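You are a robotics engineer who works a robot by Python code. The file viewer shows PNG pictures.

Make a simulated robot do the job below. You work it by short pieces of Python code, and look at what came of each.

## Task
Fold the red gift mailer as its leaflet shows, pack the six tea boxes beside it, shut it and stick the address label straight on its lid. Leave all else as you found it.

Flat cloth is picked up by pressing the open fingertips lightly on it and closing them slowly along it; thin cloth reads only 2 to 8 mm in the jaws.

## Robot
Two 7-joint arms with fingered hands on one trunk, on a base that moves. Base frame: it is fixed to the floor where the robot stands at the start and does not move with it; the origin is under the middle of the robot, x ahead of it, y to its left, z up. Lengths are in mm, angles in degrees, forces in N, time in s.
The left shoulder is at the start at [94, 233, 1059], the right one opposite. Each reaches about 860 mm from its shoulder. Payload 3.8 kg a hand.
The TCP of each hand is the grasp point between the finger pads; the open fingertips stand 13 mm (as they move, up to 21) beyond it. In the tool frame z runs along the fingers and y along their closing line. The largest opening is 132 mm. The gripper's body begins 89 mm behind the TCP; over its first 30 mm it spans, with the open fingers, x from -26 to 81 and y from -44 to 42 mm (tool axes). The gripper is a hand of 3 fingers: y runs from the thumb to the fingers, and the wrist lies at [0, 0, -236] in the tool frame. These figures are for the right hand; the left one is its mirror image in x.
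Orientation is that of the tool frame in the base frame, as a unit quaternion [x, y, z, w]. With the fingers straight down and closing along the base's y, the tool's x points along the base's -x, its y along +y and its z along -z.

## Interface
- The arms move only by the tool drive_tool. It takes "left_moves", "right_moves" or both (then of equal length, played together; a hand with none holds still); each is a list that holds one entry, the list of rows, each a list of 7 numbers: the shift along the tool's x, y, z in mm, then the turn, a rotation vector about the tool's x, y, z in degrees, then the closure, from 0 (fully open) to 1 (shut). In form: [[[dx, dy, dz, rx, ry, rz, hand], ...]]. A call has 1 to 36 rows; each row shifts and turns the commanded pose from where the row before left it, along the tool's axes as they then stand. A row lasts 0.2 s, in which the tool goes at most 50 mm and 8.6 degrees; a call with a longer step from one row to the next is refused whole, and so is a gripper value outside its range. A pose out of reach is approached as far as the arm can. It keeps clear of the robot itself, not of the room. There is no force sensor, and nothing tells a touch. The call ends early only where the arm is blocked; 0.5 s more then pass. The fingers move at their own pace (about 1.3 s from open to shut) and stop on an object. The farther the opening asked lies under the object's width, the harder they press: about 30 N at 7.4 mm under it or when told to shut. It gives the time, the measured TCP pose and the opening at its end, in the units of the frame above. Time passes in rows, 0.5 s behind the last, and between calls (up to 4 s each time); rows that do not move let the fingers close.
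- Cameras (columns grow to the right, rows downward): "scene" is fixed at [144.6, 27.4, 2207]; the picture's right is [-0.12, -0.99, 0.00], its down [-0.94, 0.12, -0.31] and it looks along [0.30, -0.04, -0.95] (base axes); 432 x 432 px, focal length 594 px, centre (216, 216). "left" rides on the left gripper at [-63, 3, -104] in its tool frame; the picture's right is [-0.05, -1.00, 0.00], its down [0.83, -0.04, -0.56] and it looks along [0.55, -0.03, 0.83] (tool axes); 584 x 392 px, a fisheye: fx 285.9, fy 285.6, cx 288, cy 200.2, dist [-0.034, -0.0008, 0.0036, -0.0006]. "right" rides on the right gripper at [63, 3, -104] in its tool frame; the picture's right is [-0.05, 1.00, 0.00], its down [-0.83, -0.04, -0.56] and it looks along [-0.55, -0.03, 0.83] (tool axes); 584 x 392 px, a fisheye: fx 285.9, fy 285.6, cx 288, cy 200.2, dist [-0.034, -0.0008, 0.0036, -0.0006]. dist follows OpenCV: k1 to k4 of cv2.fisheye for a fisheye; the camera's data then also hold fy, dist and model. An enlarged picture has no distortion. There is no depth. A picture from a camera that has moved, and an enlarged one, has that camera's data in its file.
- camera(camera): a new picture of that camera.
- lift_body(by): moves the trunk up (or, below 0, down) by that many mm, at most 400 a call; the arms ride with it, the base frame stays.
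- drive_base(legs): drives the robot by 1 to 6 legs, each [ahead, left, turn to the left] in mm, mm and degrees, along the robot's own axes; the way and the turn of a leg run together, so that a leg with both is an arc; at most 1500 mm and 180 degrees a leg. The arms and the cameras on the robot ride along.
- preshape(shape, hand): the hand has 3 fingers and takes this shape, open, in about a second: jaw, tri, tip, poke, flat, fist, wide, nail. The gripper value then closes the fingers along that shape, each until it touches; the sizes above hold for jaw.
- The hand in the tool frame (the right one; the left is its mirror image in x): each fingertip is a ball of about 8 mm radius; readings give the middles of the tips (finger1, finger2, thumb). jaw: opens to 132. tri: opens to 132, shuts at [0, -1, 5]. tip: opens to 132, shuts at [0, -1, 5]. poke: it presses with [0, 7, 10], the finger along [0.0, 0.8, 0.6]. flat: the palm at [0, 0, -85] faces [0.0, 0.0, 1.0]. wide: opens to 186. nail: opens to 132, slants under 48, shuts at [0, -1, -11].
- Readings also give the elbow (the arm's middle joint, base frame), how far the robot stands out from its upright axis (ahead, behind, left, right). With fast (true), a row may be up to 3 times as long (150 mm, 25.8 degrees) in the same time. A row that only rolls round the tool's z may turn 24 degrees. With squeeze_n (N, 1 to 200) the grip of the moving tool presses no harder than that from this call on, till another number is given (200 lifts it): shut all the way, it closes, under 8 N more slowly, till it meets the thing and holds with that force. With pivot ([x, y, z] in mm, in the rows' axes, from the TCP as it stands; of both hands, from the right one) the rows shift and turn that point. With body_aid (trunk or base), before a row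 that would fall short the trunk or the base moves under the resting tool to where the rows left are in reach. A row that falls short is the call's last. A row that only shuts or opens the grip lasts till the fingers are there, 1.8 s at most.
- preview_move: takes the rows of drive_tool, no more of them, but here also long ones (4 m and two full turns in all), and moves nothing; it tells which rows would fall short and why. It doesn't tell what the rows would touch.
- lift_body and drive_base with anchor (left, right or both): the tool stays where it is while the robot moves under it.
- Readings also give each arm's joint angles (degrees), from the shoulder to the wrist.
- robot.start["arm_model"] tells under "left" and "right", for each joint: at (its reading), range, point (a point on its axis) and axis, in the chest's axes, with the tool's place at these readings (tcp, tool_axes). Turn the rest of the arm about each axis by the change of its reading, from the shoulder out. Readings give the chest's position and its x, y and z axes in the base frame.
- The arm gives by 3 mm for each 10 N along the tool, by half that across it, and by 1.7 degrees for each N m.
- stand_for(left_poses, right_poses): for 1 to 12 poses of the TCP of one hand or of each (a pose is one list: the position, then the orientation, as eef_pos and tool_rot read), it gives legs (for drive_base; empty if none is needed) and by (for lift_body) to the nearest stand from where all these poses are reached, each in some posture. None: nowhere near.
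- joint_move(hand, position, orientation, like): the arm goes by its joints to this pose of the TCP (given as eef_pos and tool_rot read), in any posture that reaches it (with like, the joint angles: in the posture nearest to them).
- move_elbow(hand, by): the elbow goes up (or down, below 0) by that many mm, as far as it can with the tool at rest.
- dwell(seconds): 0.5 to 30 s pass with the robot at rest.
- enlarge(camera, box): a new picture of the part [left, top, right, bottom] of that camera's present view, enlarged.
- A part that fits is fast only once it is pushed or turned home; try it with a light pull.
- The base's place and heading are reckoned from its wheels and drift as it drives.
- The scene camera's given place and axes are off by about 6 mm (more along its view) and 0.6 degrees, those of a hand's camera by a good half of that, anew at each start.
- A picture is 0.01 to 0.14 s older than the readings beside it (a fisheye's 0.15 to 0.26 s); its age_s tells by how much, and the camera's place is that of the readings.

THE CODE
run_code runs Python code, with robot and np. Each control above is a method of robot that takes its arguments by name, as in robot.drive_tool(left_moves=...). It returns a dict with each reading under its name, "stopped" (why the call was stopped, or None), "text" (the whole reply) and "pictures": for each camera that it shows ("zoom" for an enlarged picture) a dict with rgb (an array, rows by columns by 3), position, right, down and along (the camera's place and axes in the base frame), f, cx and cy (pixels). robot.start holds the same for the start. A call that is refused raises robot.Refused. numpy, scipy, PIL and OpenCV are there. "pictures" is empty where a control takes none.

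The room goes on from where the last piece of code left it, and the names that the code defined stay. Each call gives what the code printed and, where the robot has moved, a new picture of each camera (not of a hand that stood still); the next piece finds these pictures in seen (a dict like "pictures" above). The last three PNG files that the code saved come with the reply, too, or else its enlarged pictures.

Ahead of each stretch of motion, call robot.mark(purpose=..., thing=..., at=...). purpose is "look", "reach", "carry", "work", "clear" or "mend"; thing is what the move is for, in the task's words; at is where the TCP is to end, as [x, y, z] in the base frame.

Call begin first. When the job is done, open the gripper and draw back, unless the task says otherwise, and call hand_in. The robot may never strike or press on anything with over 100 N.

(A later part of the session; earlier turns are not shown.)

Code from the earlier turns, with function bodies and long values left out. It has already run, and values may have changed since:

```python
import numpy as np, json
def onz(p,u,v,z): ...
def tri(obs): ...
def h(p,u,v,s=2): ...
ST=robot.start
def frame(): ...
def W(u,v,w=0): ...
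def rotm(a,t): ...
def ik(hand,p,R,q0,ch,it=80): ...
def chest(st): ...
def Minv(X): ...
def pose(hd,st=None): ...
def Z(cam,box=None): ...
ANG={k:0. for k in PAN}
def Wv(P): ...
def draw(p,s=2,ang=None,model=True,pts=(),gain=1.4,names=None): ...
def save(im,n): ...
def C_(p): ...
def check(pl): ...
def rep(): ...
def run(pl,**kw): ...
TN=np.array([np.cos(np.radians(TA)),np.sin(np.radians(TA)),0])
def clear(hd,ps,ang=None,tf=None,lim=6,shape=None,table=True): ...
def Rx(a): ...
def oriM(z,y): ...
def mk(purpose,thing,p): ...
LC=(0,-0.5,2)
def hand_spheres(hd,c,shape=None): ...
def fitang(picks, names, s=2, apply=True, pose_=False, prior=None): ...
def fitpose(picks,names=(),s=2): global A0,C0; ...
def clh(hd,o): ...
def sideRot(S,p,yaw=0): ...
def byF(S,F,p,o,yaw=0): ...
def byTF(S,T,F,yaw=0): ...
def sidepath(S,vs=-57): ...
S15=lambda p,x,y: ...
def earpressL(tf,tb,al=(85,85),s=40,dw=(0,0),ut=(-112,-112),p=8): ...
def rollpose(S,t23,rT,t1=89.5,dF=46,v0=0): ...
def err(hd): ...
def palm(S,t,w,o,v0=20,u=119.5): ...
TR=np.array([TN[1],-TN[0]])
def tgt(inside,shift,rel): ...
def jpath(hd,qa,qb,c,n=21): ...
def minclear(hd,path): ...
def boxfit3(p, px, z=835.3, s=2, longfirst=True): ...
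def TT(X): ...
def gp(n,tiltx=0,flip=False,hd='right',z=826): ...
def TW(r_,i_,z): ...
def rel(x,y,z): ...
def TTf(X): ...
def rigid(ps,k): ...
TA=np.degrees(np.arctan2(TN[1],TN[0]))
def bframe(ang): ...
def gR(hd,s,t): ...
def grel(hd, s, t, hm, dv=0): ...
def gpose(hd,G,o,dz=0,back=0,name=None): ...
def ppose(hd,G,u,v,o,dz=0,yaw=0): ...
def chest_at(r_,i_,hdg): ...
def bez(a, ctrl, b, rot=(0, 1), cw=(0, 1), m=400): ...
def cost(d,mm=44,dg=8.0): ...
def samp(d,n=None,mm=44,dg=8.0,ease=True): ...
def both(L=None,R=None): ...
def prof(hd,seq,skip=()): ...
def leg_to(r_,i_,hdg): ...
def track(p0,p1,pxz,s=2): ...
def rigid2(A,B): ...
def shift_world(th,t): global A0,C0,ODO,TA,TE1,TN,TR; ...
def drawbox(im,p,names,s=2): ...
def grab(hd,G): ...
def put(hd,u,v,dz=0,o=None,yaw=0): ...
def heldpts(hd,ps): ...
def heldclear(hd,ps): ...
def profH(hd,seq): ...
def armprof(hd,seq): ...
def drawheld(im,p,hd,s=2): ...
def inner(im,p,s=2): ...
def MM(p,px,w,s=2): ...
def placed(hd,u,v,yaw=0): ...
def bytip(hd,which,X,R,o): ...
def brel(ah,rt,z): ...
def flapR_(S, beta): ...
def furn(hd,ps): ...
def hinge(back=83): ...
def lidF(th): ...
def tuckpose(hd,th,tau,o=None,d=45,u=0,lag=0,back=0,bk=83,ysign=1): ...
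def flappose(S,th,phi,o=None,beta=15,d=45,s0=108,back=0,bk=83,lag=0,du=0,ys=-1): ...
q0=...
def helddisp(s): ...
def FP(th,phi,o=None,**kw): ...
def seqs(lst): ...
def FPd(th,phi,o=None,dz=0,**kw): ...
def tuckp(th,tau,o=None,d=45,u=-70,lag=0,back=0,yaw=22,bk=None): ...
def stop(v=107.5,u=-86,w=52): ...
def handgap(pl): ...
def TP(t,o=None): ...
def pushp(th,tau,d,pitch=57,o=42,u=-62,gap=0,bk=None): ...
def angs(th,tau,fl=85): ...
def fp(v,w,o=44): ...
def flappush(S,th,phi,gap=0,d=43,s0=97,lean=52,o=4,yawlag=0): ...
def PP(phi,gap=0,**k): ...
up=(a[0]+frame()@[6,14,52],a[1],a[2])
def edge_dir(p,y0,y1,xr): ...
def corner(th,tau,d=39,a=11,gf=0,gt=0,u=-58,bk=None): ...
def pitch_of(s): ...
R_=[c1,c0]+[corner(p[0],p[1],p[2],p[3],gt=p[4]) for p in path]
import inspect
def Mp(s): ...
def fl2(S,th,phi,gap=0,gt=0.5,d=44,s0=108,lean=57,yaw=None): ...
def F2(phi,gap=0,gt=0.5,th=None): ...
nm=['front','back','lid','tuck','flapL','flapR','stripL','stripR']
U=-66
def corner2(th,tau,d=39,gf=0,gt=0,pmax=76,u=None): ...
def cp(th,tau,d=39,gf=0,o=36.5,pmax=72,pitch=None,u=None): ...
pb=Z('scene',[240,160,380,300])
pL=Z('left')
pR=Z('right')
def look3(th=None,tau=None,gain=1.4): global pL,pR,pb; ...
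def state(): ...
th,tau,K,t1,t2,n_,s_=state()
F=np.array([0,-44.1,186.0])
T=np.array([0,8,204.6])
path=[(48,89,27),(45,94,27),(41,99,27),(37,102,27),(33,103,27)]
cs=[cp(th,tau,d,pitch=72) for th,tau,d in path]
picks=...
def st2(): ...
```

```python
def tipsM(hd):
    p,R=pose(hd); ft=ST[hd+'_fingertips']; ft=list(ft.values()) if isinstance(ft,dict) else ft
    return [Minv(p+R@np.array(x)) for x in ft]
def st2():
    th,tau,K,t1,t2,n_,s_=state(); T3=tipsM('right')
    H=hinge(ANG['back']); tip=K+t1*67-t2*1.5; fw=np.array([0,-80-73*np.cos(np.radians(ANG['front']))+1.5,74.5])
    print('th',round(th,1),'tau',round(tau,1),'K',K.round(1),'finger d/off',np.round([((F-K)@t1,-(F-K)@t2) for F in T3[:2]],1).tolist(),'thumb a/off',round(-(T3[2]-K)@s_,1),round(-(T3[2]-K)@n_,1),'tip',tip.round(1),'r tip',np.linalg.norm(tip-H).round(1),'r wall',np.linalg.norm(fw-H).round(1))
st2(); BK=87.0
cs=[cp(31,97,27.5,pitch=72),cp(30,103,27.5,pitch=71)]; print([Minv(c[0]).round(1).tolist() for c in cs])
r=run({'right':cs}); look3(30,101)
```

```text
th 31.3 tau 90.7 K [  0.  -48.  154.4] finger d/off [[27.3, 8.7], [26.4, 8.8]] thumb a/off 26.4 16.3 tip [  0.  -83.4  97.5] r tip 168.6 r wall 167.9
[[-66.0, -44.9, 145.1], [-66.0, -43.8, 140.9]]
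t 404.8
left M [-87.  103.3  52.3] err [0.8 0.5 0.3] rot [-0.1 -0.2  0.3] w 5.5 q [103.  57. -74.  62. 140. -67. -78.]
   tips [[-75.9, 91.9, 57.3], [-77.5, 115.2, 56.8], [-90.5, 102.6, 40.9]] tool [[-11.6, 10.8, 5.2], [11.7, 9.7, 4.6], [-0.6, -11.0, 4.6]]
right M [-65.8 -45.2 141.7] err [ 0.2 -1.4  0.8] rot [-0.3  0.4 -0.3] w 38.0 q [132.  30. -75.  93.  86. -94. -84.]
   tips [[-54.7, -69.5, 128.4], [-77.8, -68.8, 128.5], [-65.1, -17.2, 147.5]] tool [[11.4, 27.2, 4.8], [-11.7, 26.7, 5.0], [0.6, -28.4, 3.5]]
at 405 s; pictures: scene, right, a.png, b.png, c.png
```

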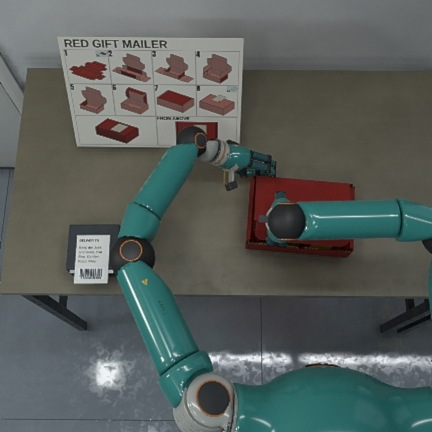

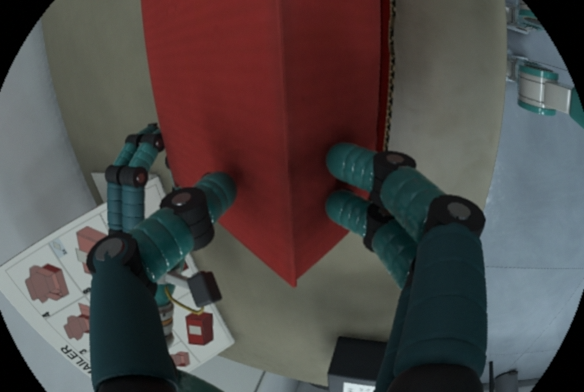

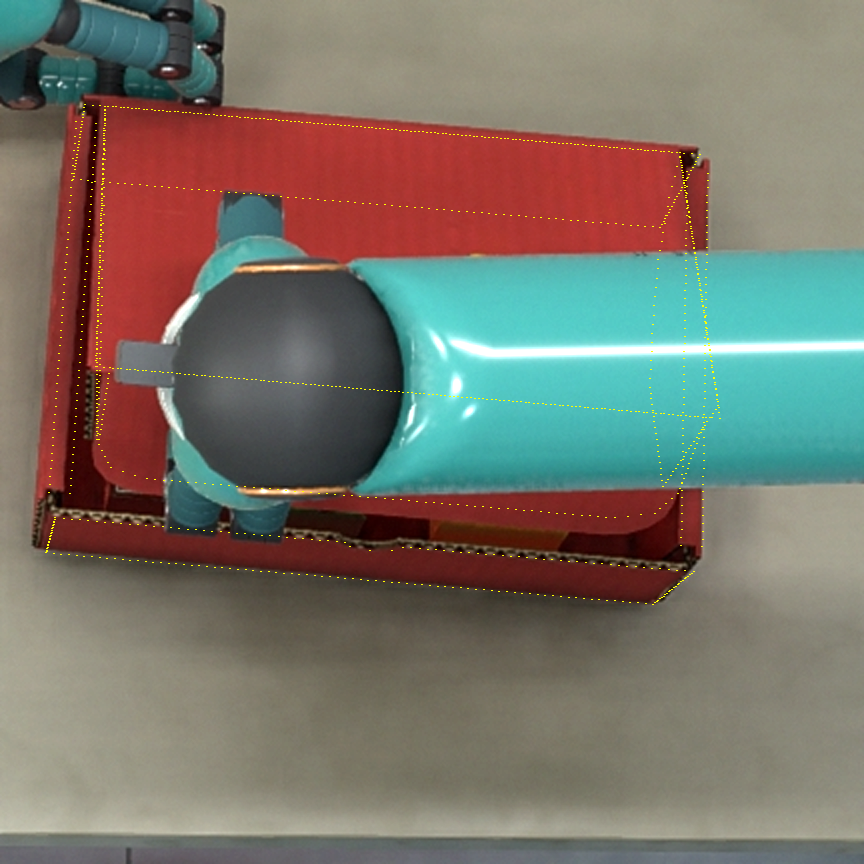

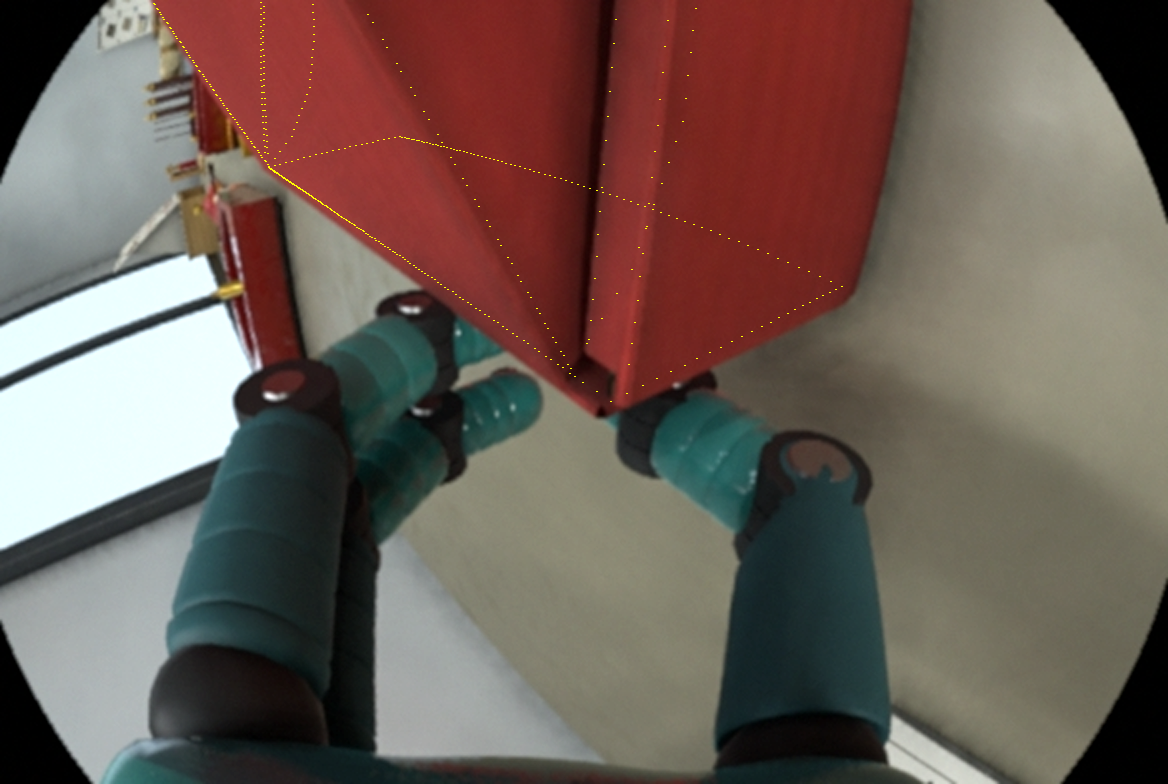

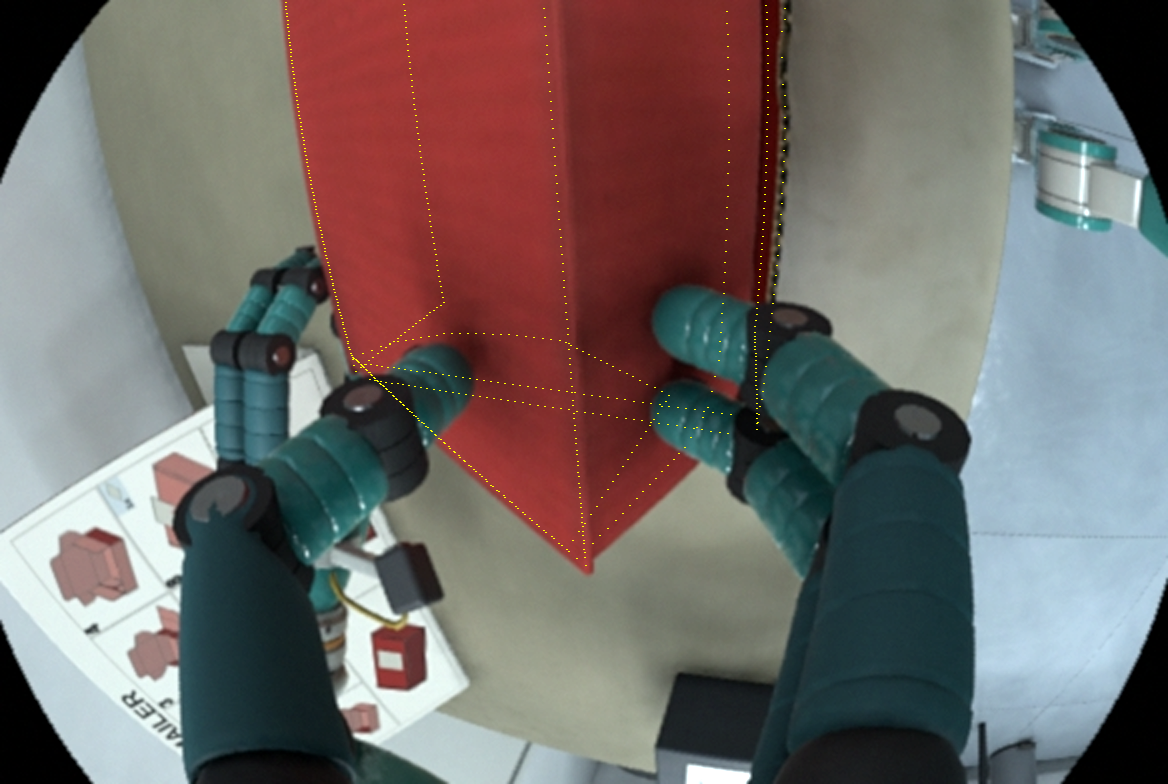

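```python
pz=Z('right',[330,0,450,120]); pb2=Z('scene',[300,215,360,265]); 
picks=[(pb,(690,569),'front',(121,-153)),(pb,(41,547),'front',(-121,-80)),(pb,(656,603),'front',(121,-80)),(pb,(53,512),'front',(-121,-153)),(pb,(82,99),'back',(-121,153)),(pb,(697,150),'back',(121,153)),
(pb,(94,369),'lid',(-113,307)),(pR,(590,570),'lid',(-113,307)),(pb,(144,493),'tuck',(-88,374)),(pb,(618,533),'tuck',(88,374)),(pL,(600,412),'back',(-121,153))]
fitpose(picks,['back','lid','tuck','front']); st2()
save(draw(pz,names=['front','tuck','lid'],gain=1.8),'a.png'); save(draw(pb2,names=['front','tuck','lid'],gain=1.8),'b.png'); print(Minv(C_(pz)['position']).round(0))
```

```text
{'back': np.float64(87.4), 'lid': np.float64(63.1), 'tuck': np.float64(94.3), 'front': np.float64(85.6)} [-0.3  1.2 -0.1] res [0.7 1.5 2.  0.5 1.2 1.  1.  2.4 0.2 2.  1.7]
C0 [ 565.7 -233. ] A0 -11.88 edge [-204. -185. -166.]
th 29.5 tau 94.3 K [  0.  -50.7 150.3] finger d/off [[28.4, 8.9], [28.0, 8.3]] thumb a/off 29.4 13.4 tip [  0.  -80.5  90.3] r tip 164.7 r wall 167.5
[ -3. -84. 235.]
at 405 s; pictures: a.png, b.png
```

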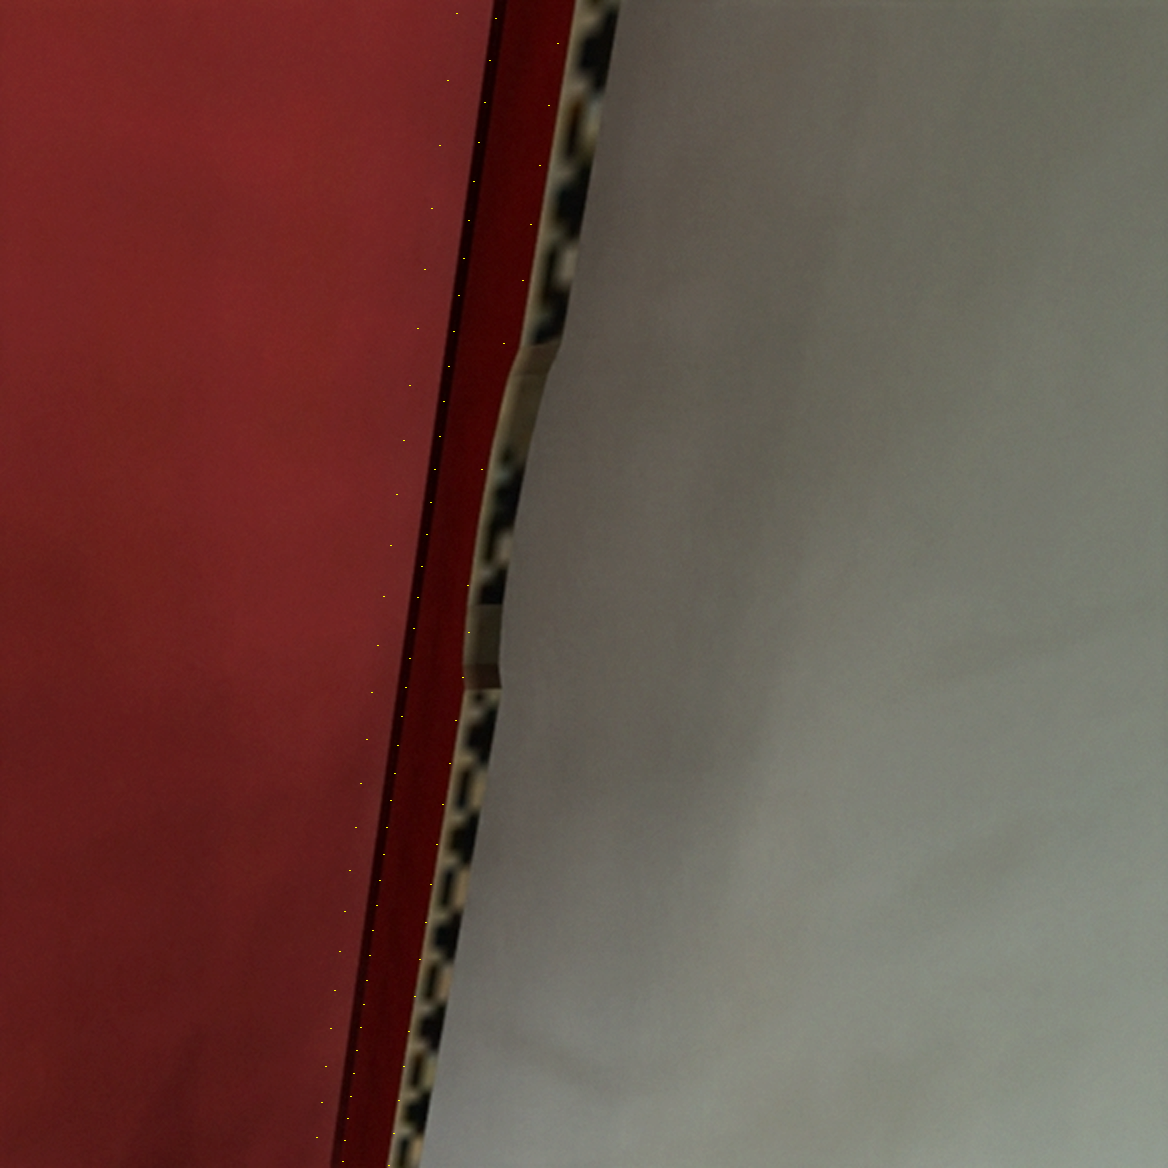

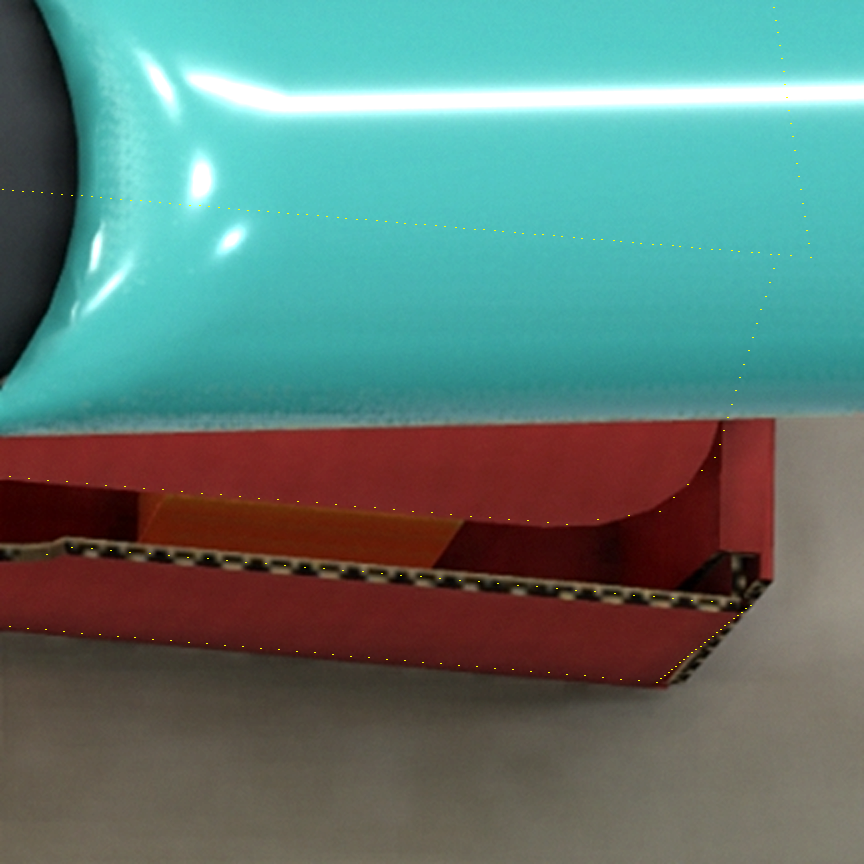

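```python
cs=[cp(27,102,28,pitch=68),cp(23.5,102,28,pitch=65),cp(20,101,28,pitch=62)]; print([Minv(c[0]).round(1).tolist() for c in cs])
r=run({'right':cs}); look3(20,95)
```

```text
[[-66.0, -47.6, 134.0], [-66.0, -50.9, 125.6], [-66.0, -54.1, 117.4]]
t 405.8
left M [-86.9 102.   52.4] err [0.7 0.5 0.4] rot [-0.1 -0.2  0.3] w 4.7 q [103.  57. -74.  62. 140. -67. -78.]
   tips [[-75.4, 90.2, 57.6], [-77.4, 113.9, 56.9], [-90.4, 101.3, 41.0]] tool [[-12.0, 11.2, 5.4], [11.7, 9.7, 4.6], [-0.6, -11.0, 4.6]]
right M [-67.  -55.6 118.1] err [-1.  -1.5  0.7] rot [-0.3  0.5  0. ] w 36.9 q [132.  29. -79. 102.  77. -92. -74.]
   tips [[-55.2, -76.5, 101.4], [-79.0, -76.4, 100.8], [-66.4, -28.8, 128.2]] tool [[12.0, 26.2, 5.0], [-11.8, 26.5, 5.8], [0.6, -28.4, 3.5]]
at 406 s; pictures: scene, right, a.png, b.png, c.png
```

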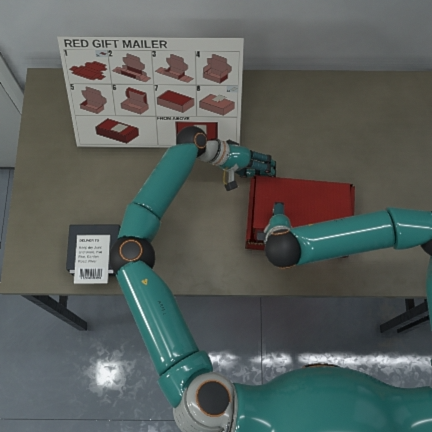

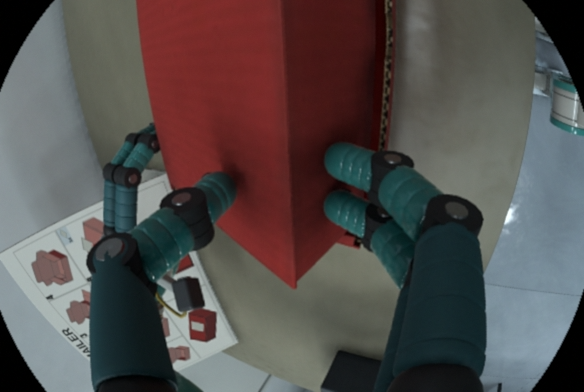

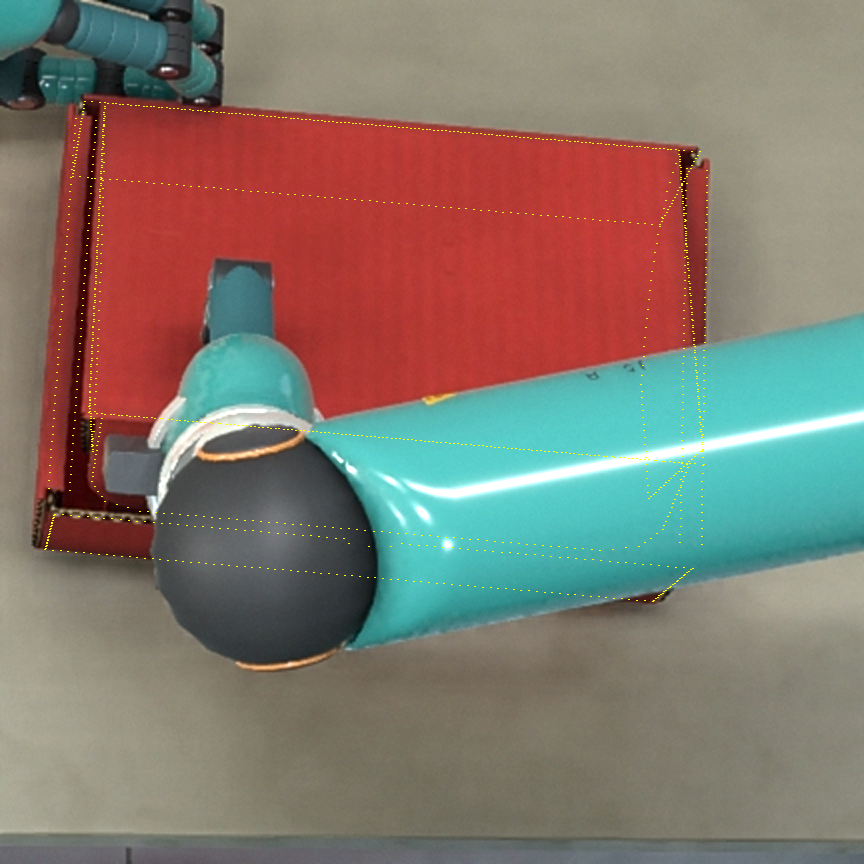

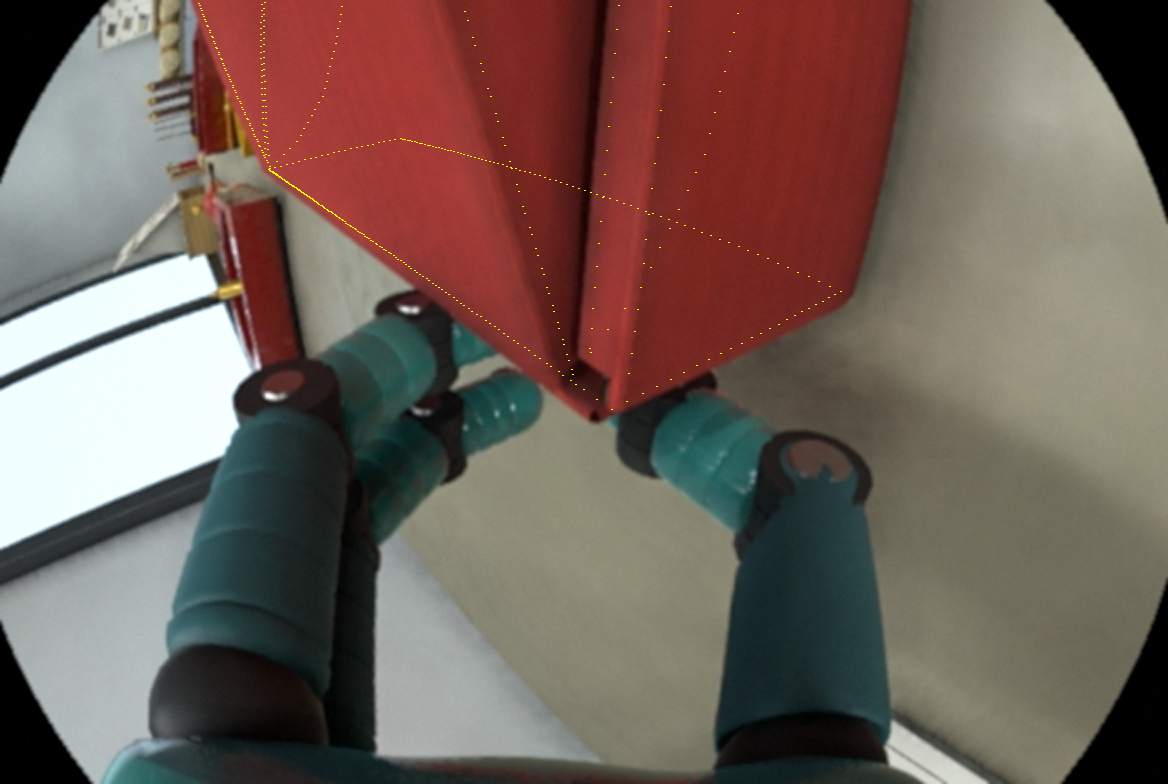

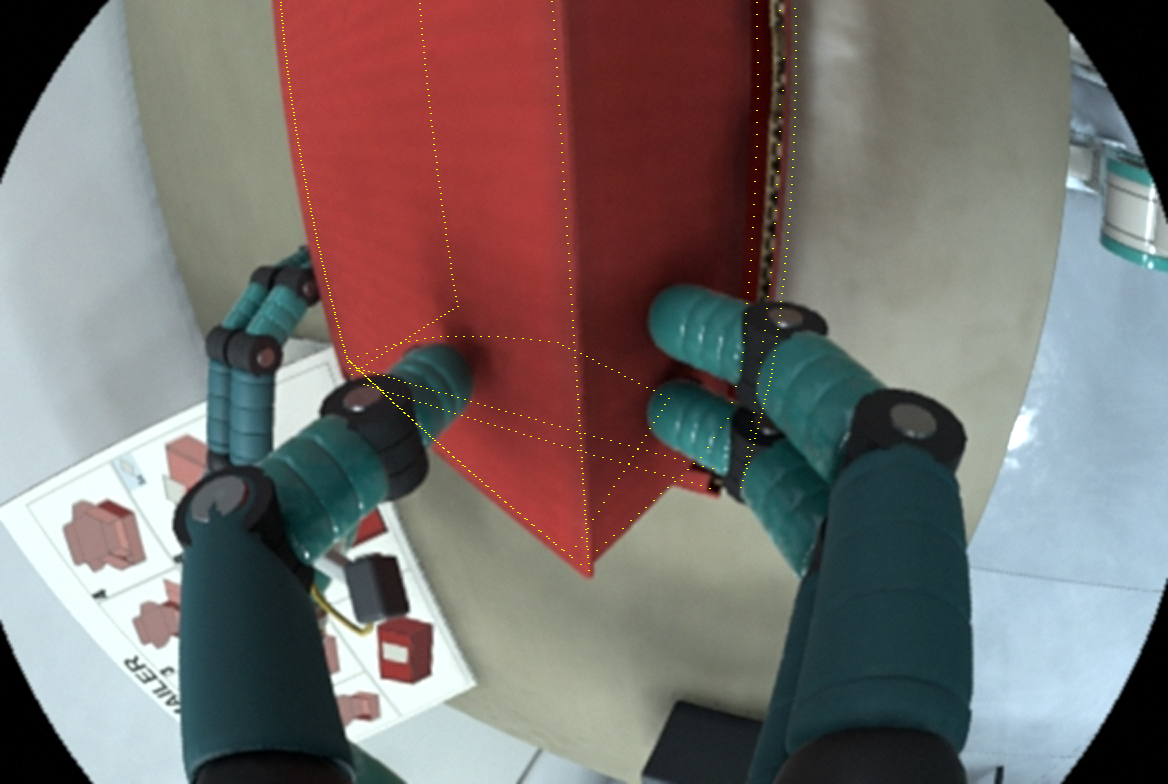

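```python
def tp(th,a,pitch,o,gap=0,u=None):
    u=U if u is None else u
    n,s=lidF(th); T=hinge(BK)+s*(154-a)-n*(9.3+gap)+[u,0,0]; p=np.radians(pitch)
    return bytip('right','th',Wv(T),frame()@oriM([0,np.cos(p),-np.sin(p)],[0,-np.sin(p),-np.cos(p)]),o)
cs=[cp(17,100,28,pitch=59.5),tp(16,29,65,50,gap=1),tp(13,29,71,50),tp(9,29,76,50),tp(5,29,79,50),tp(1.5,29,80,50),tp(-1.0,29,80,50)]
for c,th in zip(cs,(17,16,13,9,5,1.5,-1)): print(Minv(c[0]).round(1),clear('right',c,angs(th,85,95),lim=8))
check({'right':cs})
```

```text
[-66.  -56.4 110.1] {'lid/thtip': 1.4, 'lid/thl0': 6.1, 'tuck/f1tip': -7.7, 'tuck/f1l0': -2.0, 'tuck/f2tip': -7.7, 'tuck/f2l0': -2.0}
[-66.  -64.9 108.1] {'front/f1tip': 7.3, 'front/f2tip': 7.3, 'lid/thtip': 1.5, 'lid/thl0': 6.2, 'tuck/f1tip': 7.2, 'tuck/f2tip': 7.2}
[-66.  -68.3 104.2] {'lid/thtip': 0.3, 'lid/thl0': 5.2}
[-66.  -71.1  98.6] {'lid/thtip': 0.1, 'lid/thl0': 5.1}
[-66.  -73.   91.8] {'lid/thtip': -0.0, 'lid/thl0': 4.9}
[-66.  -74.   84.8] {'lid/thtip': -0.1, 'lid/thl0': 4.8}
[-66.  -74.4  79.3] {'lid/thtip': -0.1, 'lid/thl0': 4.6}
right 7 rows; ik err 0.0 margin 26 q [132.  29. -84.  94.  95. -83. -83.] elbow [ 231. -116.  345.]
every row is in reach
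right fingertips at the last pose, as now bent (base frame): [[481.0, -160.0, 869.0], [486.0, -137.0, 869.0], [536.0, -160.0, 880.0]]
at 406 s; pictures: scene
```

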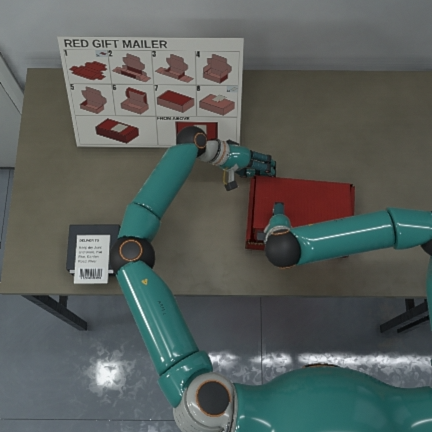

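```python
mk('work','lid of the red gift mailer',cs[-1][0]); r=run({'right':cs}); look3(0,86)
```

```text
t 407.5
left M [-86.4 101.4  51.4] err [ 1.3 -0.1 -0.6] rot [-0.  -0.1  0.1] w 4.7 q [103.  57. -74.  62. 140. -67. -78.]
   tips [[-74.9, 89.6, 56.5], [-76.8, 113.2, 55.9], [-89.9, 100.7, 40.0]] tool [[-12.0, 11.2, 5.4], [11.7, 9.7, 4.6], [-0.6, -11.0, 4.6]]
right M [-65.8 -73.6  80. ] err [0.2 0.8 0.7] rot [ 0.3  0.1 -0.1] w 50.2 q [125.  28. -75.  94.  88. -91. -83.]
   tips [[-53.7, -105.6, 70.3], [-78.2, -105.8, 68.8], [-65.8, -38.9, 81.4]] tool [[12.2, 33.2, 3.8], [-12.3, 33.7, 5.3], [-0.1, -34.4, 4.8]]
at 408 s; pictures: scene, right, a.png, b.png, c.png
```

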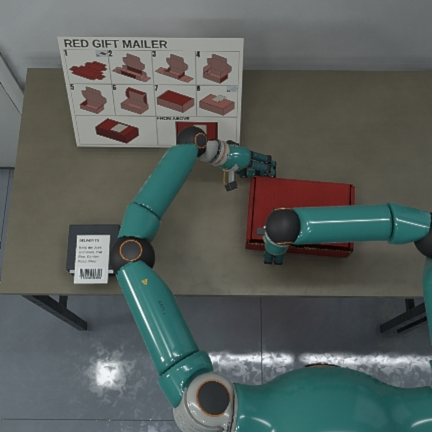

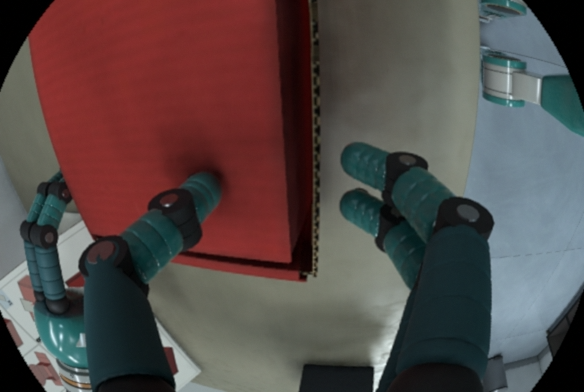

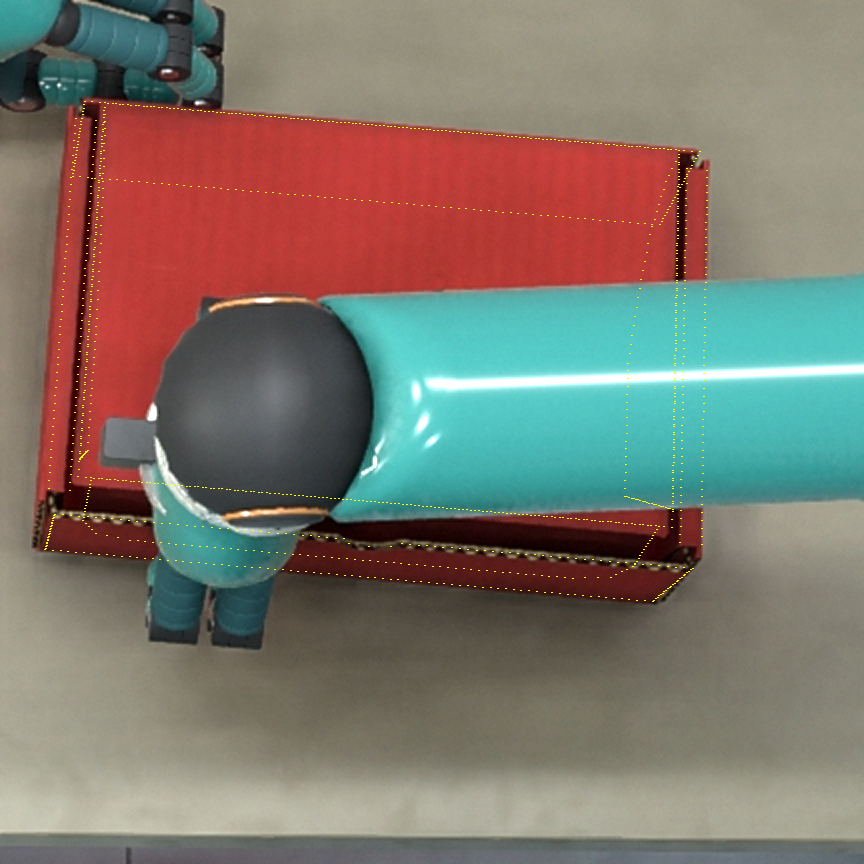

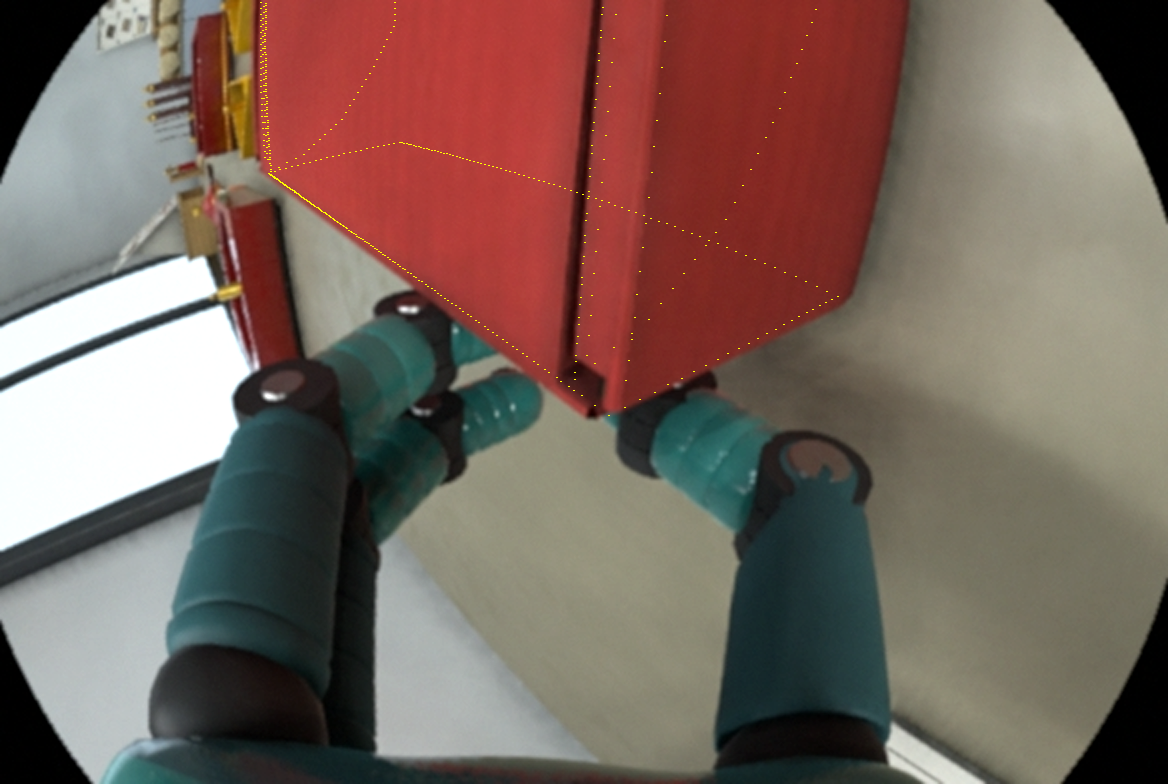

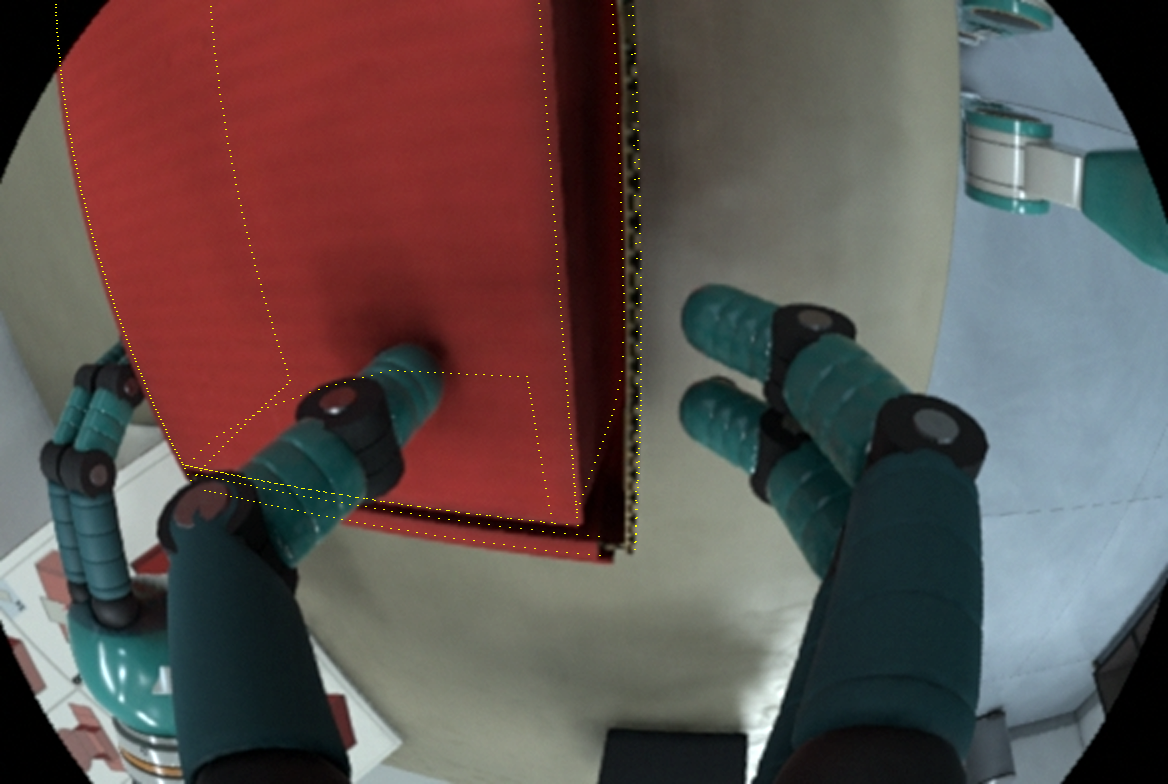

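```python
pa=Z('scene',[55,215,135,295]); save(draw(pa,model=False,gain=1.2),'a.png')
pf=Z('scene',[150,80,250,180]); save(draw(pf,model=False,gain=1.3),'b.png')
S_,N_=hand_spheres('left',1.0)
for n_,s_ in zip(N_,S_): print(n_,np.round(s_,1))
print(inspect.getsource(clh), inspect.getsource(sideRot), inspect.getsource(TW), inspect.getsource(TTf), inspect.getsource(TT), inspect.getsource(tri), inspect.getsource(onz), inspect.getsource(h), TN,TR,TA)
```

```text
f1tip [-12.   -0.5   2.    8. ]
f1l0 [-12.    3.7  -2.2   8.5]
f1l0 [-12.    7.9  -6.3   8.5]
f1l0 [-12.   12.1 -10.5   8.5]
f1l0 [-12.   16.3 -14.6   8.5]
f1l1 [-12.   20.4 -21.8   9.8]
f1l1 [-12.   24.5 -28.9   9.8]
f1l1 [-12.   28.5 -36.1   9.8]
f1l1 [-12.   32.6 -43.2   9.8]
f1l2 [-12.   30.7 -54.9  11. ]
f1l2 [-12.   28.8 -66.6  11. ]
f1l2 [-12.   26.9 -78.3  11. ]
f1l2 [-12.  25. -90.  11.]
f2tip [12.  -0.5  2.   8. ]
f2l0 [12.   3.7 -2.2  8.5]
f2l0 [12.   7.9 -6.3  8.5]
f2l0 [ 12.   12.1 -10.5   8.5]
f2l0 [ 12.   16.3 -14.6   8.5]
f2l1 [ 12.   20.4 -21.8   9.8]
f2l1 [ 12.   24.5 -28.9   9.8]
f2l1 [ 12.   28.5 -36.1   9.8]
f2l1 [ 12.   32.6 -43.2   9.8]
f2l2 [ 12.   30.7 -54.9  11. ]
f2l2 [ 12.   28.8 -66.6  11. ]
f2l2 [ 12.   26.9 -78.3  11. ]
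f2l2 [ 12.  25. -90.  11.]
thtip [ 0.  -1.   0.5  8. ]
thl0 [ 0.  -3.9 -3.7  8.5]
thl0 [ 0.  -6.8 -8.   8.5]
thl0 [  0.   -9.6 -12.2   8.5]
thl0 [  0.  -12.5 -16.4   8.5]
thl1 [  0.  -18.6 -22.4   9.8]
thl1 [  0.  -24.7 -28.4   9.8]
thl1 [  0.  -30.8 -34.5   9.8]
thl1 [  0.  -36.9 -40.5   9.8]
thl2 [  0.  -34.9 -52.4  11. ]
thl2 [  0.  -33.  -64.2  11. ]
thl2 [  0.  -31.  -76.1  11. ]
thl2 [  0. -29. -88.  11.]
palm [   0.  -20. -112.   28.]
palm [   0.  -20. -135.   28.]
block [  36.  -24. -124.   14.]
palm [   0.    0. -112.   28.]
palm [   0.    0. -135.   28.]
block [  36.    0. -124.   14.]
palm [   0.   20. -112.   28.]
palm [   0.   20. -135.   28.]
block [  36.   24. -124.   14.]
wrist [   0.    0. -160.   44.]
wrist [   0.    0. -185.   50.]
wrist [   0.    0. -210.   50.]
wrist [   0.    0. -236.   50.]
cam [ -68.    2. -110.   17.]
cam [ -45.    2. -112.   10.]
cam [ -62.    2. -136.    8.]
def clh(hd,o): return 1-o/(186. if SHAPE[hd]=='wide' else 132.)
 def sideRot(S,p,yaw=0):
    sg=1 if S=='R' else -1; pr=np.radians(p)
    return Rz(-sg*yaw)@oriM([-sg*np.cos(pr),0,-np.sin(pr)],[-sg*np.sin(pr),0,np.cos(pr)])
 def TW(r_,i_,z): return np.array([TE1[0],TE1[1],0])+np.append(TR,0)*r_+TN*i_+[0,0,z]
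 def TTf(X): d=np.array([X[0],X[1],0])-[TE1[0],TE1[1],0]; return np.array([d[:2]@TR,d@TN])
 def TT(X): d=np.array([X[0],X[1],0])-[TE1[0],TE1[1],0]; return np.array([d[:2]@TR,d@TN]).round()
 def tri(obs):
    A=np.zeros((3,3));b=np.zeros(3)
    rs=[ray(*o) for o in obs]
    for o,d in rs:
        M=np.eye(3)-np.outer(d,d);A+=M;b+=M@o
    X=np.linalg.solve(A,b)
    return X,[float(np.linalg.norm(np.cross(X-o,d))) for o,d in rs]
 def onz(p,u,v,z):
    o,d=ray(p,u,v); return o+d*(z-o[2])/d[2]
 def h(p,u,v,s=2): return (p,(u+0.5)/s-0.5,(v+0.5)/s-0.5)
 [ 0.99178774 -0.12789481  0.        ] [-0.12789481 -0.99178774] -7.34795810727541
at 408 s; pictures: a.png, b.png
```

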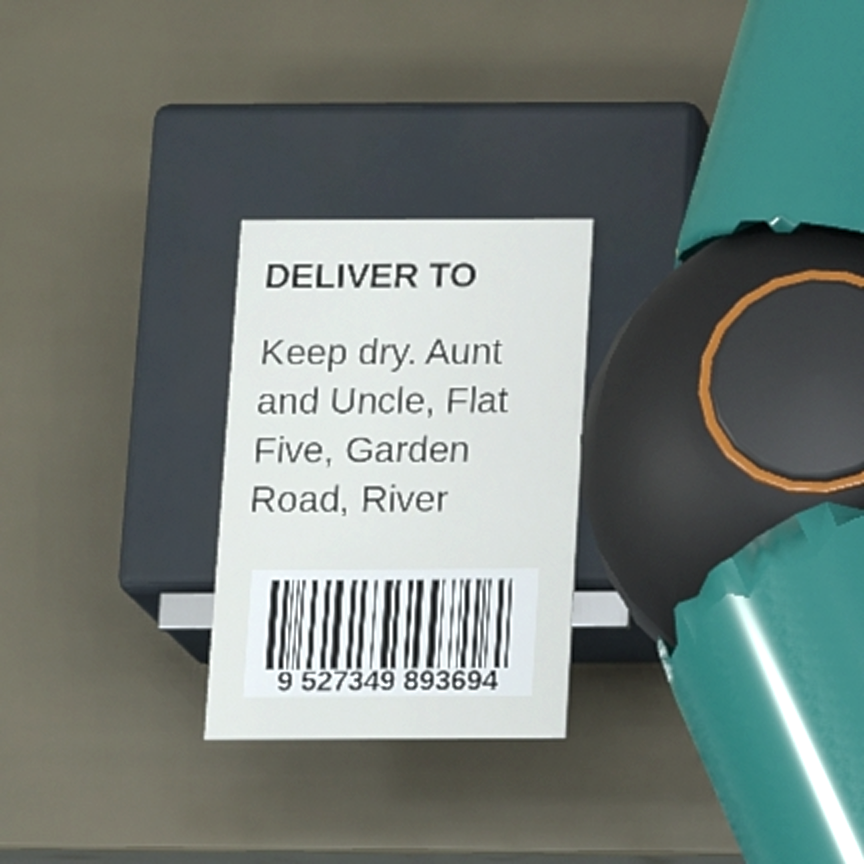

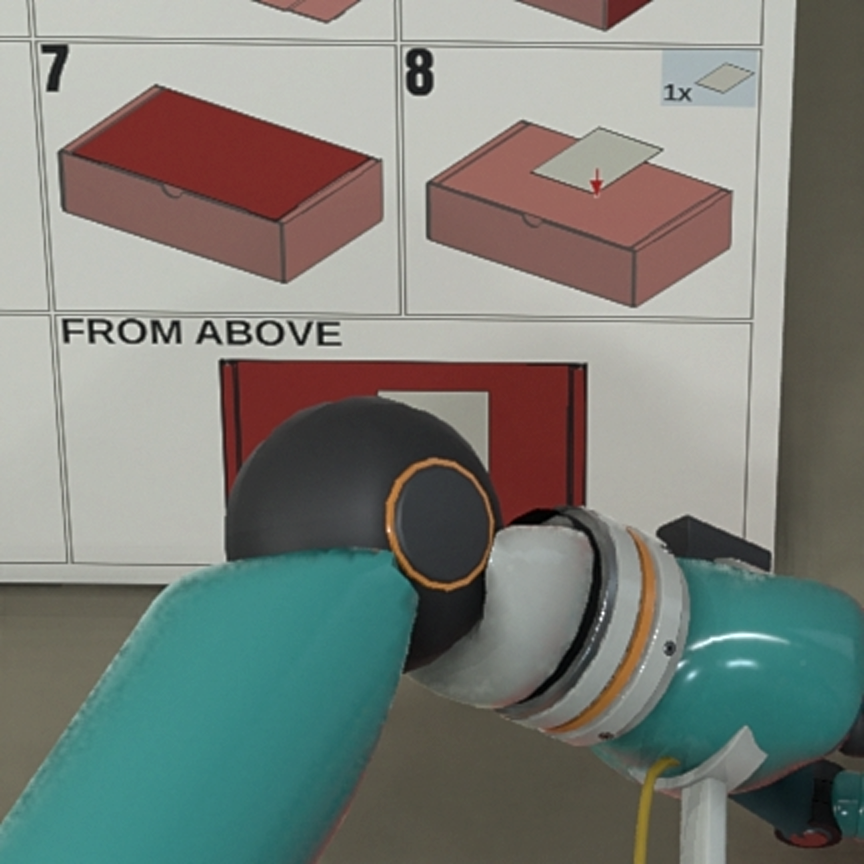

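```python
cor=[(205,739),(566,738),(594,219),(242,220)]
LC=np.array([onz(*h(C_(pa),*c),876) for c in cor]); print(np.array([TTf(x) for x in LC]).round(1), np.linalg.norm(LC-np.roll(LC,-1,0),axis=1).round(1))
ex=(LC[1]-LC[0]+LC[2]-LC[3]); ex/=np.linalg.norm(ex); ey=(LC[3]-LC[0]+LC[2]-LC[1]); ey/=np.linalg.norm(ey)
print('yaw',np.degrees(np.arctan2(ey[1],ey[0])),np.degrees(np.arctan2(ex[1],ex[0]))+90)
up=np.array([0,0,1.]); LN=(LC[0]+LC[1])/2
def lori(fw,yaw,pitch,nrm=up):
    z=rotm(nrm,np.radians(yaw))@fw; R=oriM(z,nrm); return R@Rx(pitch)
print(Minv(chest(ST)[0]) if isinstance(chest(ST),tuple) else chest(ST))
R_=lori(ey,0,10); print(R_.round(2))
q0=ST['left_joint angles']
for yaw in(20,10,0,-10,-20,-30):
  for pit in (0,12):
    R=lori(ey,yaw,pit); o=[]
    for P in(LN+ey*9,LN-ey*45):
        q,e,m,pts=ik('left',P,R,q0,chest(ST),it=300); o.append((round(e),round(m),q.round(0).tolist(),TT(pts[3]).tolist(),round(pts[3][2])))
    fw=frame()@np.array([0,np.cos(.35),-np.sin(.35)]); nr=frame()@np.array([0,np.sin(.35),np.cos(.35)])
    q,e,m,pts=ik('left',W(20,-36,112),lori(fw,yaw,pit,nr),q0,chest(ST),it=300); o.append((round(e),round(m),q.round(0).tolist()))
    print(yaw,pit,o)
```

```text
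Traceback (most recent call last):
  File "code288", line 2, in <module>
    LC=np.array([onz(*h(C_(pa),*c),876) for c in cor]); print(np.array([TTf(x) for x in LC]).round(1), np.linalg.norm(LC-np.roll(LC,-1,0),axis=1).round(1))
                        ~~^^^^
  File "code14", line 5, in C_
    q=cor(p,p['cam'])
TypeError: 'list' object is not callable
at 408 s; pictures: none, as the robot has not moved
```

```python
import linecache,re
lcor=cor
exec(re.search(r'^def cor\(.*\n(?:[ \t]+.*\n)*',''.join(linecache.cache['code7'][2]),flags=re.M).group(0))
LC=np.array([onz(*h(C_(pa),*c),876) for c in lcor]); print(np.array([TTf(x) for x in LC]).round(1), np.linalg.norm(LC-np.roll(LC,-1,0),axis=1).round(1))
lex=(LC[1]-LC[0]+LC[2]-LC[3]); lex/=np.linalg.norm(lex); ley=(LC[3]-LC[0]+LC[2]-LC[1]); ley/=np.linalg.norm(ley)
print('yaw',np.degrees(np.arctan2(ley[1],ley[0])),np.degrees(np.arctan2(lex[1],lex[0]))+90)
UP=np.array([0,0,1.]); LN=(LC[0]+LC[1])/2
def lori(fw,yaw,pitch,nrm=UP):
    z=rotm(nrm,np.radians(yaw))@fw; R=oriM(z,nrm); return R@Rx(pitch)
print(lori(ley,0,10).round(2))
q0=ST['left_joint angles']
for yaw in(20,10,0,-10,-20,-30):
  for pit in (0,12):
    R=lori(ley,yaw,pit); o=[]
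    for P in(LN+ley*9,LN-ley*45):
        q,e,m,pts=ik('left',P,R,q0,chest(ST),it=300); o.append((round(e),round(m),q.round(0).tolist(),TT(pts[3]).tolist(),round(pts[3][2])))
    fw=frame()@np.array([0,np.cos(.35),-np.sin(.35)]); nr=frame()@np.array([0,np.sin(.35),np.cos(.35)])
    q,e,m,pts=ik('left',W(20,-36,112),lori(fw,yaw,pit,nr),q0,chest(ST),it=300); o.append((round(e),round(m),q.round(0).tolist()))
    print(yaw,pit,o)
```

```text
[[-522.4    8.7]
 [-446.     9.6]
 [-447.4  124.2]
 [-523.9  123.2]] [ 76.4 114.6  76.5 114.5]
yaw -6.620664367610895 -6.664638522961624
[[ 0.12  0.17  0.98]
 [ 0.99 -0.02 -0.11]
 [ 0.    0.98 -0.17]]
20 0 [(0, 1, [76.0, 118.0, -126.0, 143.0, 119.0, 94.0, -32.0], [-531.0, -248.0], 1142), (0, 0, [83.0, 120.0, -145.0, 144.0, -72.0, -99.0, 150.0], [-530.0, -268.0], 1145), (83, 0, [170.0, -10.0, -141.0, 127.0, 61.0, -75.0, -172.0])]
20 12 [(11, 0, [117.0, 147.0, -146.0, 144.0, -53.0, -51.0, 130.0], [-499.0, -406.0], 1111), (21, 0, [102.0, 147.0, -147.0, 144.0, -72.0, -58.0, 147.0], [-486.0, -407.0], 1157), (0, 4, [61.0, -17.0, -34.0, 116.0, 122.0, 111.0, -155.0])]
10 0 [(0, 6, [73.0, 122.0, -125.0, 138.0, 107.0, 85.0, -24.0], [-525.0, -265.0], 1158), (0, 5, [67.0, 122.0, -132.0, 139.0, 99.0, 94.0, -22.0], [-524.0, -267.0], 1163), (308, 0, [170.0, 21.0, -147.0, 144.0, 164.0, 70.0, 17.0])]
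10 12 [(0, 2, [82.0, 136.0, -124.0, 142.0, 113.0, 60.0, -25.0], [-502.0, -330.0], 1192), (0, 0, [70.0, 137.0, -128.0, 144.0, 101.0, 69.0, -19.0], [-492.0, -325.0], 1213), (244, 0, [170.0, 32.0, -147.0, 111.0, 164.0, 4.0, 23.0])]
0 0 [(359, 0, [123.0, 147.0, -133.0, 121.0, 164.0, -11.0, -144.0], [-504.0, -399.0], 1099), (204, 0, [129.0, 147.0, -131.0, 117.0, 164.0, -16.0, -95.0], [-508.0, -394.0], 1084), (262, 0, [170.0, 20.0, -147.0, 144.0, 164.0, 72.0, 15.0])]
0 12 [(104, 0, [89.0, 147.0, -125.0, 136.0, 79.0, 28.0, 1.0], [-477.0, -387.0], 1198), (532, 0, [96.0, 147.0, -122.0, 133.0, 164.0, 3.0, -172.0], [-483.0, -393.0], 1181), (0, 6, [59.0, -7.0, -30.0, 131.0, 148.0, 109.0, -159.0])]
-10 0 [(445, 0, [116.0, 147.0, -134.0, 120.0, 164.0, -14.0, -164.0], [-499.0, -403.0], 1120), (192, 0, [136.0, 147.0, -134.0, 103.0, 164.0, -39.0, -97.0], [-512.0, -387.0], 1063), (212, 0, [170.0, 22.0, -147.0, 144.0, 164.0, 76.0, 11.0])]
-10 12 [(419, 0, [104.0, 147.0, -125.0, 124.0, 164.0, -15.0, -158.0], [-490.0, -399.0], 1157), (163, 0, [127.0, 147.0, -130.0, 109.0, 164.0, -35.0, -100.0], [-506.0, -396.0], 1091), (151, 0, [170.0, 45.0, -147.0, 130.0, 164.0, 30.0, -1.0])]
-20 0 [(130, 0, [146.0, 147.0, -136.0, 101.0, 164.0, -40.0, -92.0], [-516.0, -372.0], 1037), (165, 0, [146.0, 147.0, -137.0, 90.0, 164.0, -58.0, -97.0], [-516.0, -373.0], 1037), (223, 0, [170.0, 23.0, -147.0, 144.0, 164.0, 96.0, 2.0])]
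-20 12 [(89, 0, [134.0, 147.0, -130.0, 110.0, 164.0, -32.0, -89.0], [-511.0, -389.0], 1071), (127, 0, [130.0, 147.0, -128.0, 106.0, 164.0, -41.0, -90.0], [-509.0, -393.0], 1082), (104, 0, [170.0, 46.0, -147.0, 133.0, 164.0, 34.0, -6.0])]
-30 0 [(107, 0, [156.0, 147.0, -141.0, 86.0, 164.0, -62.0, -98.0], [-518.0, -353.0], 1011), (136, 0, [155.0, 147.0, -140.0, 79.0, 164.0, -74.0, -100.0], [-518.0, -356.0], 1015), (136, 0, [170.0, 21.0, -147.0, 144.0, 164.0, 72.0, 12.0])]
-30 12 [(69, 0, [141.0, 147.0, -134.0, 99.0, 164.0, -50.0, -95.0], [-514.0, -379.0], 1049), (112, 0, [136.0, 147.0, -136.0, 94.0, 164.0, -63.0, -103.0], [-511.0, -388.0], 1063), (30, 0, [160.0, 48.0, -147.0, 137.0, 164.0, 48.0, -17.0])]
at 408 s; pictures: none, as the robot has not moved
```

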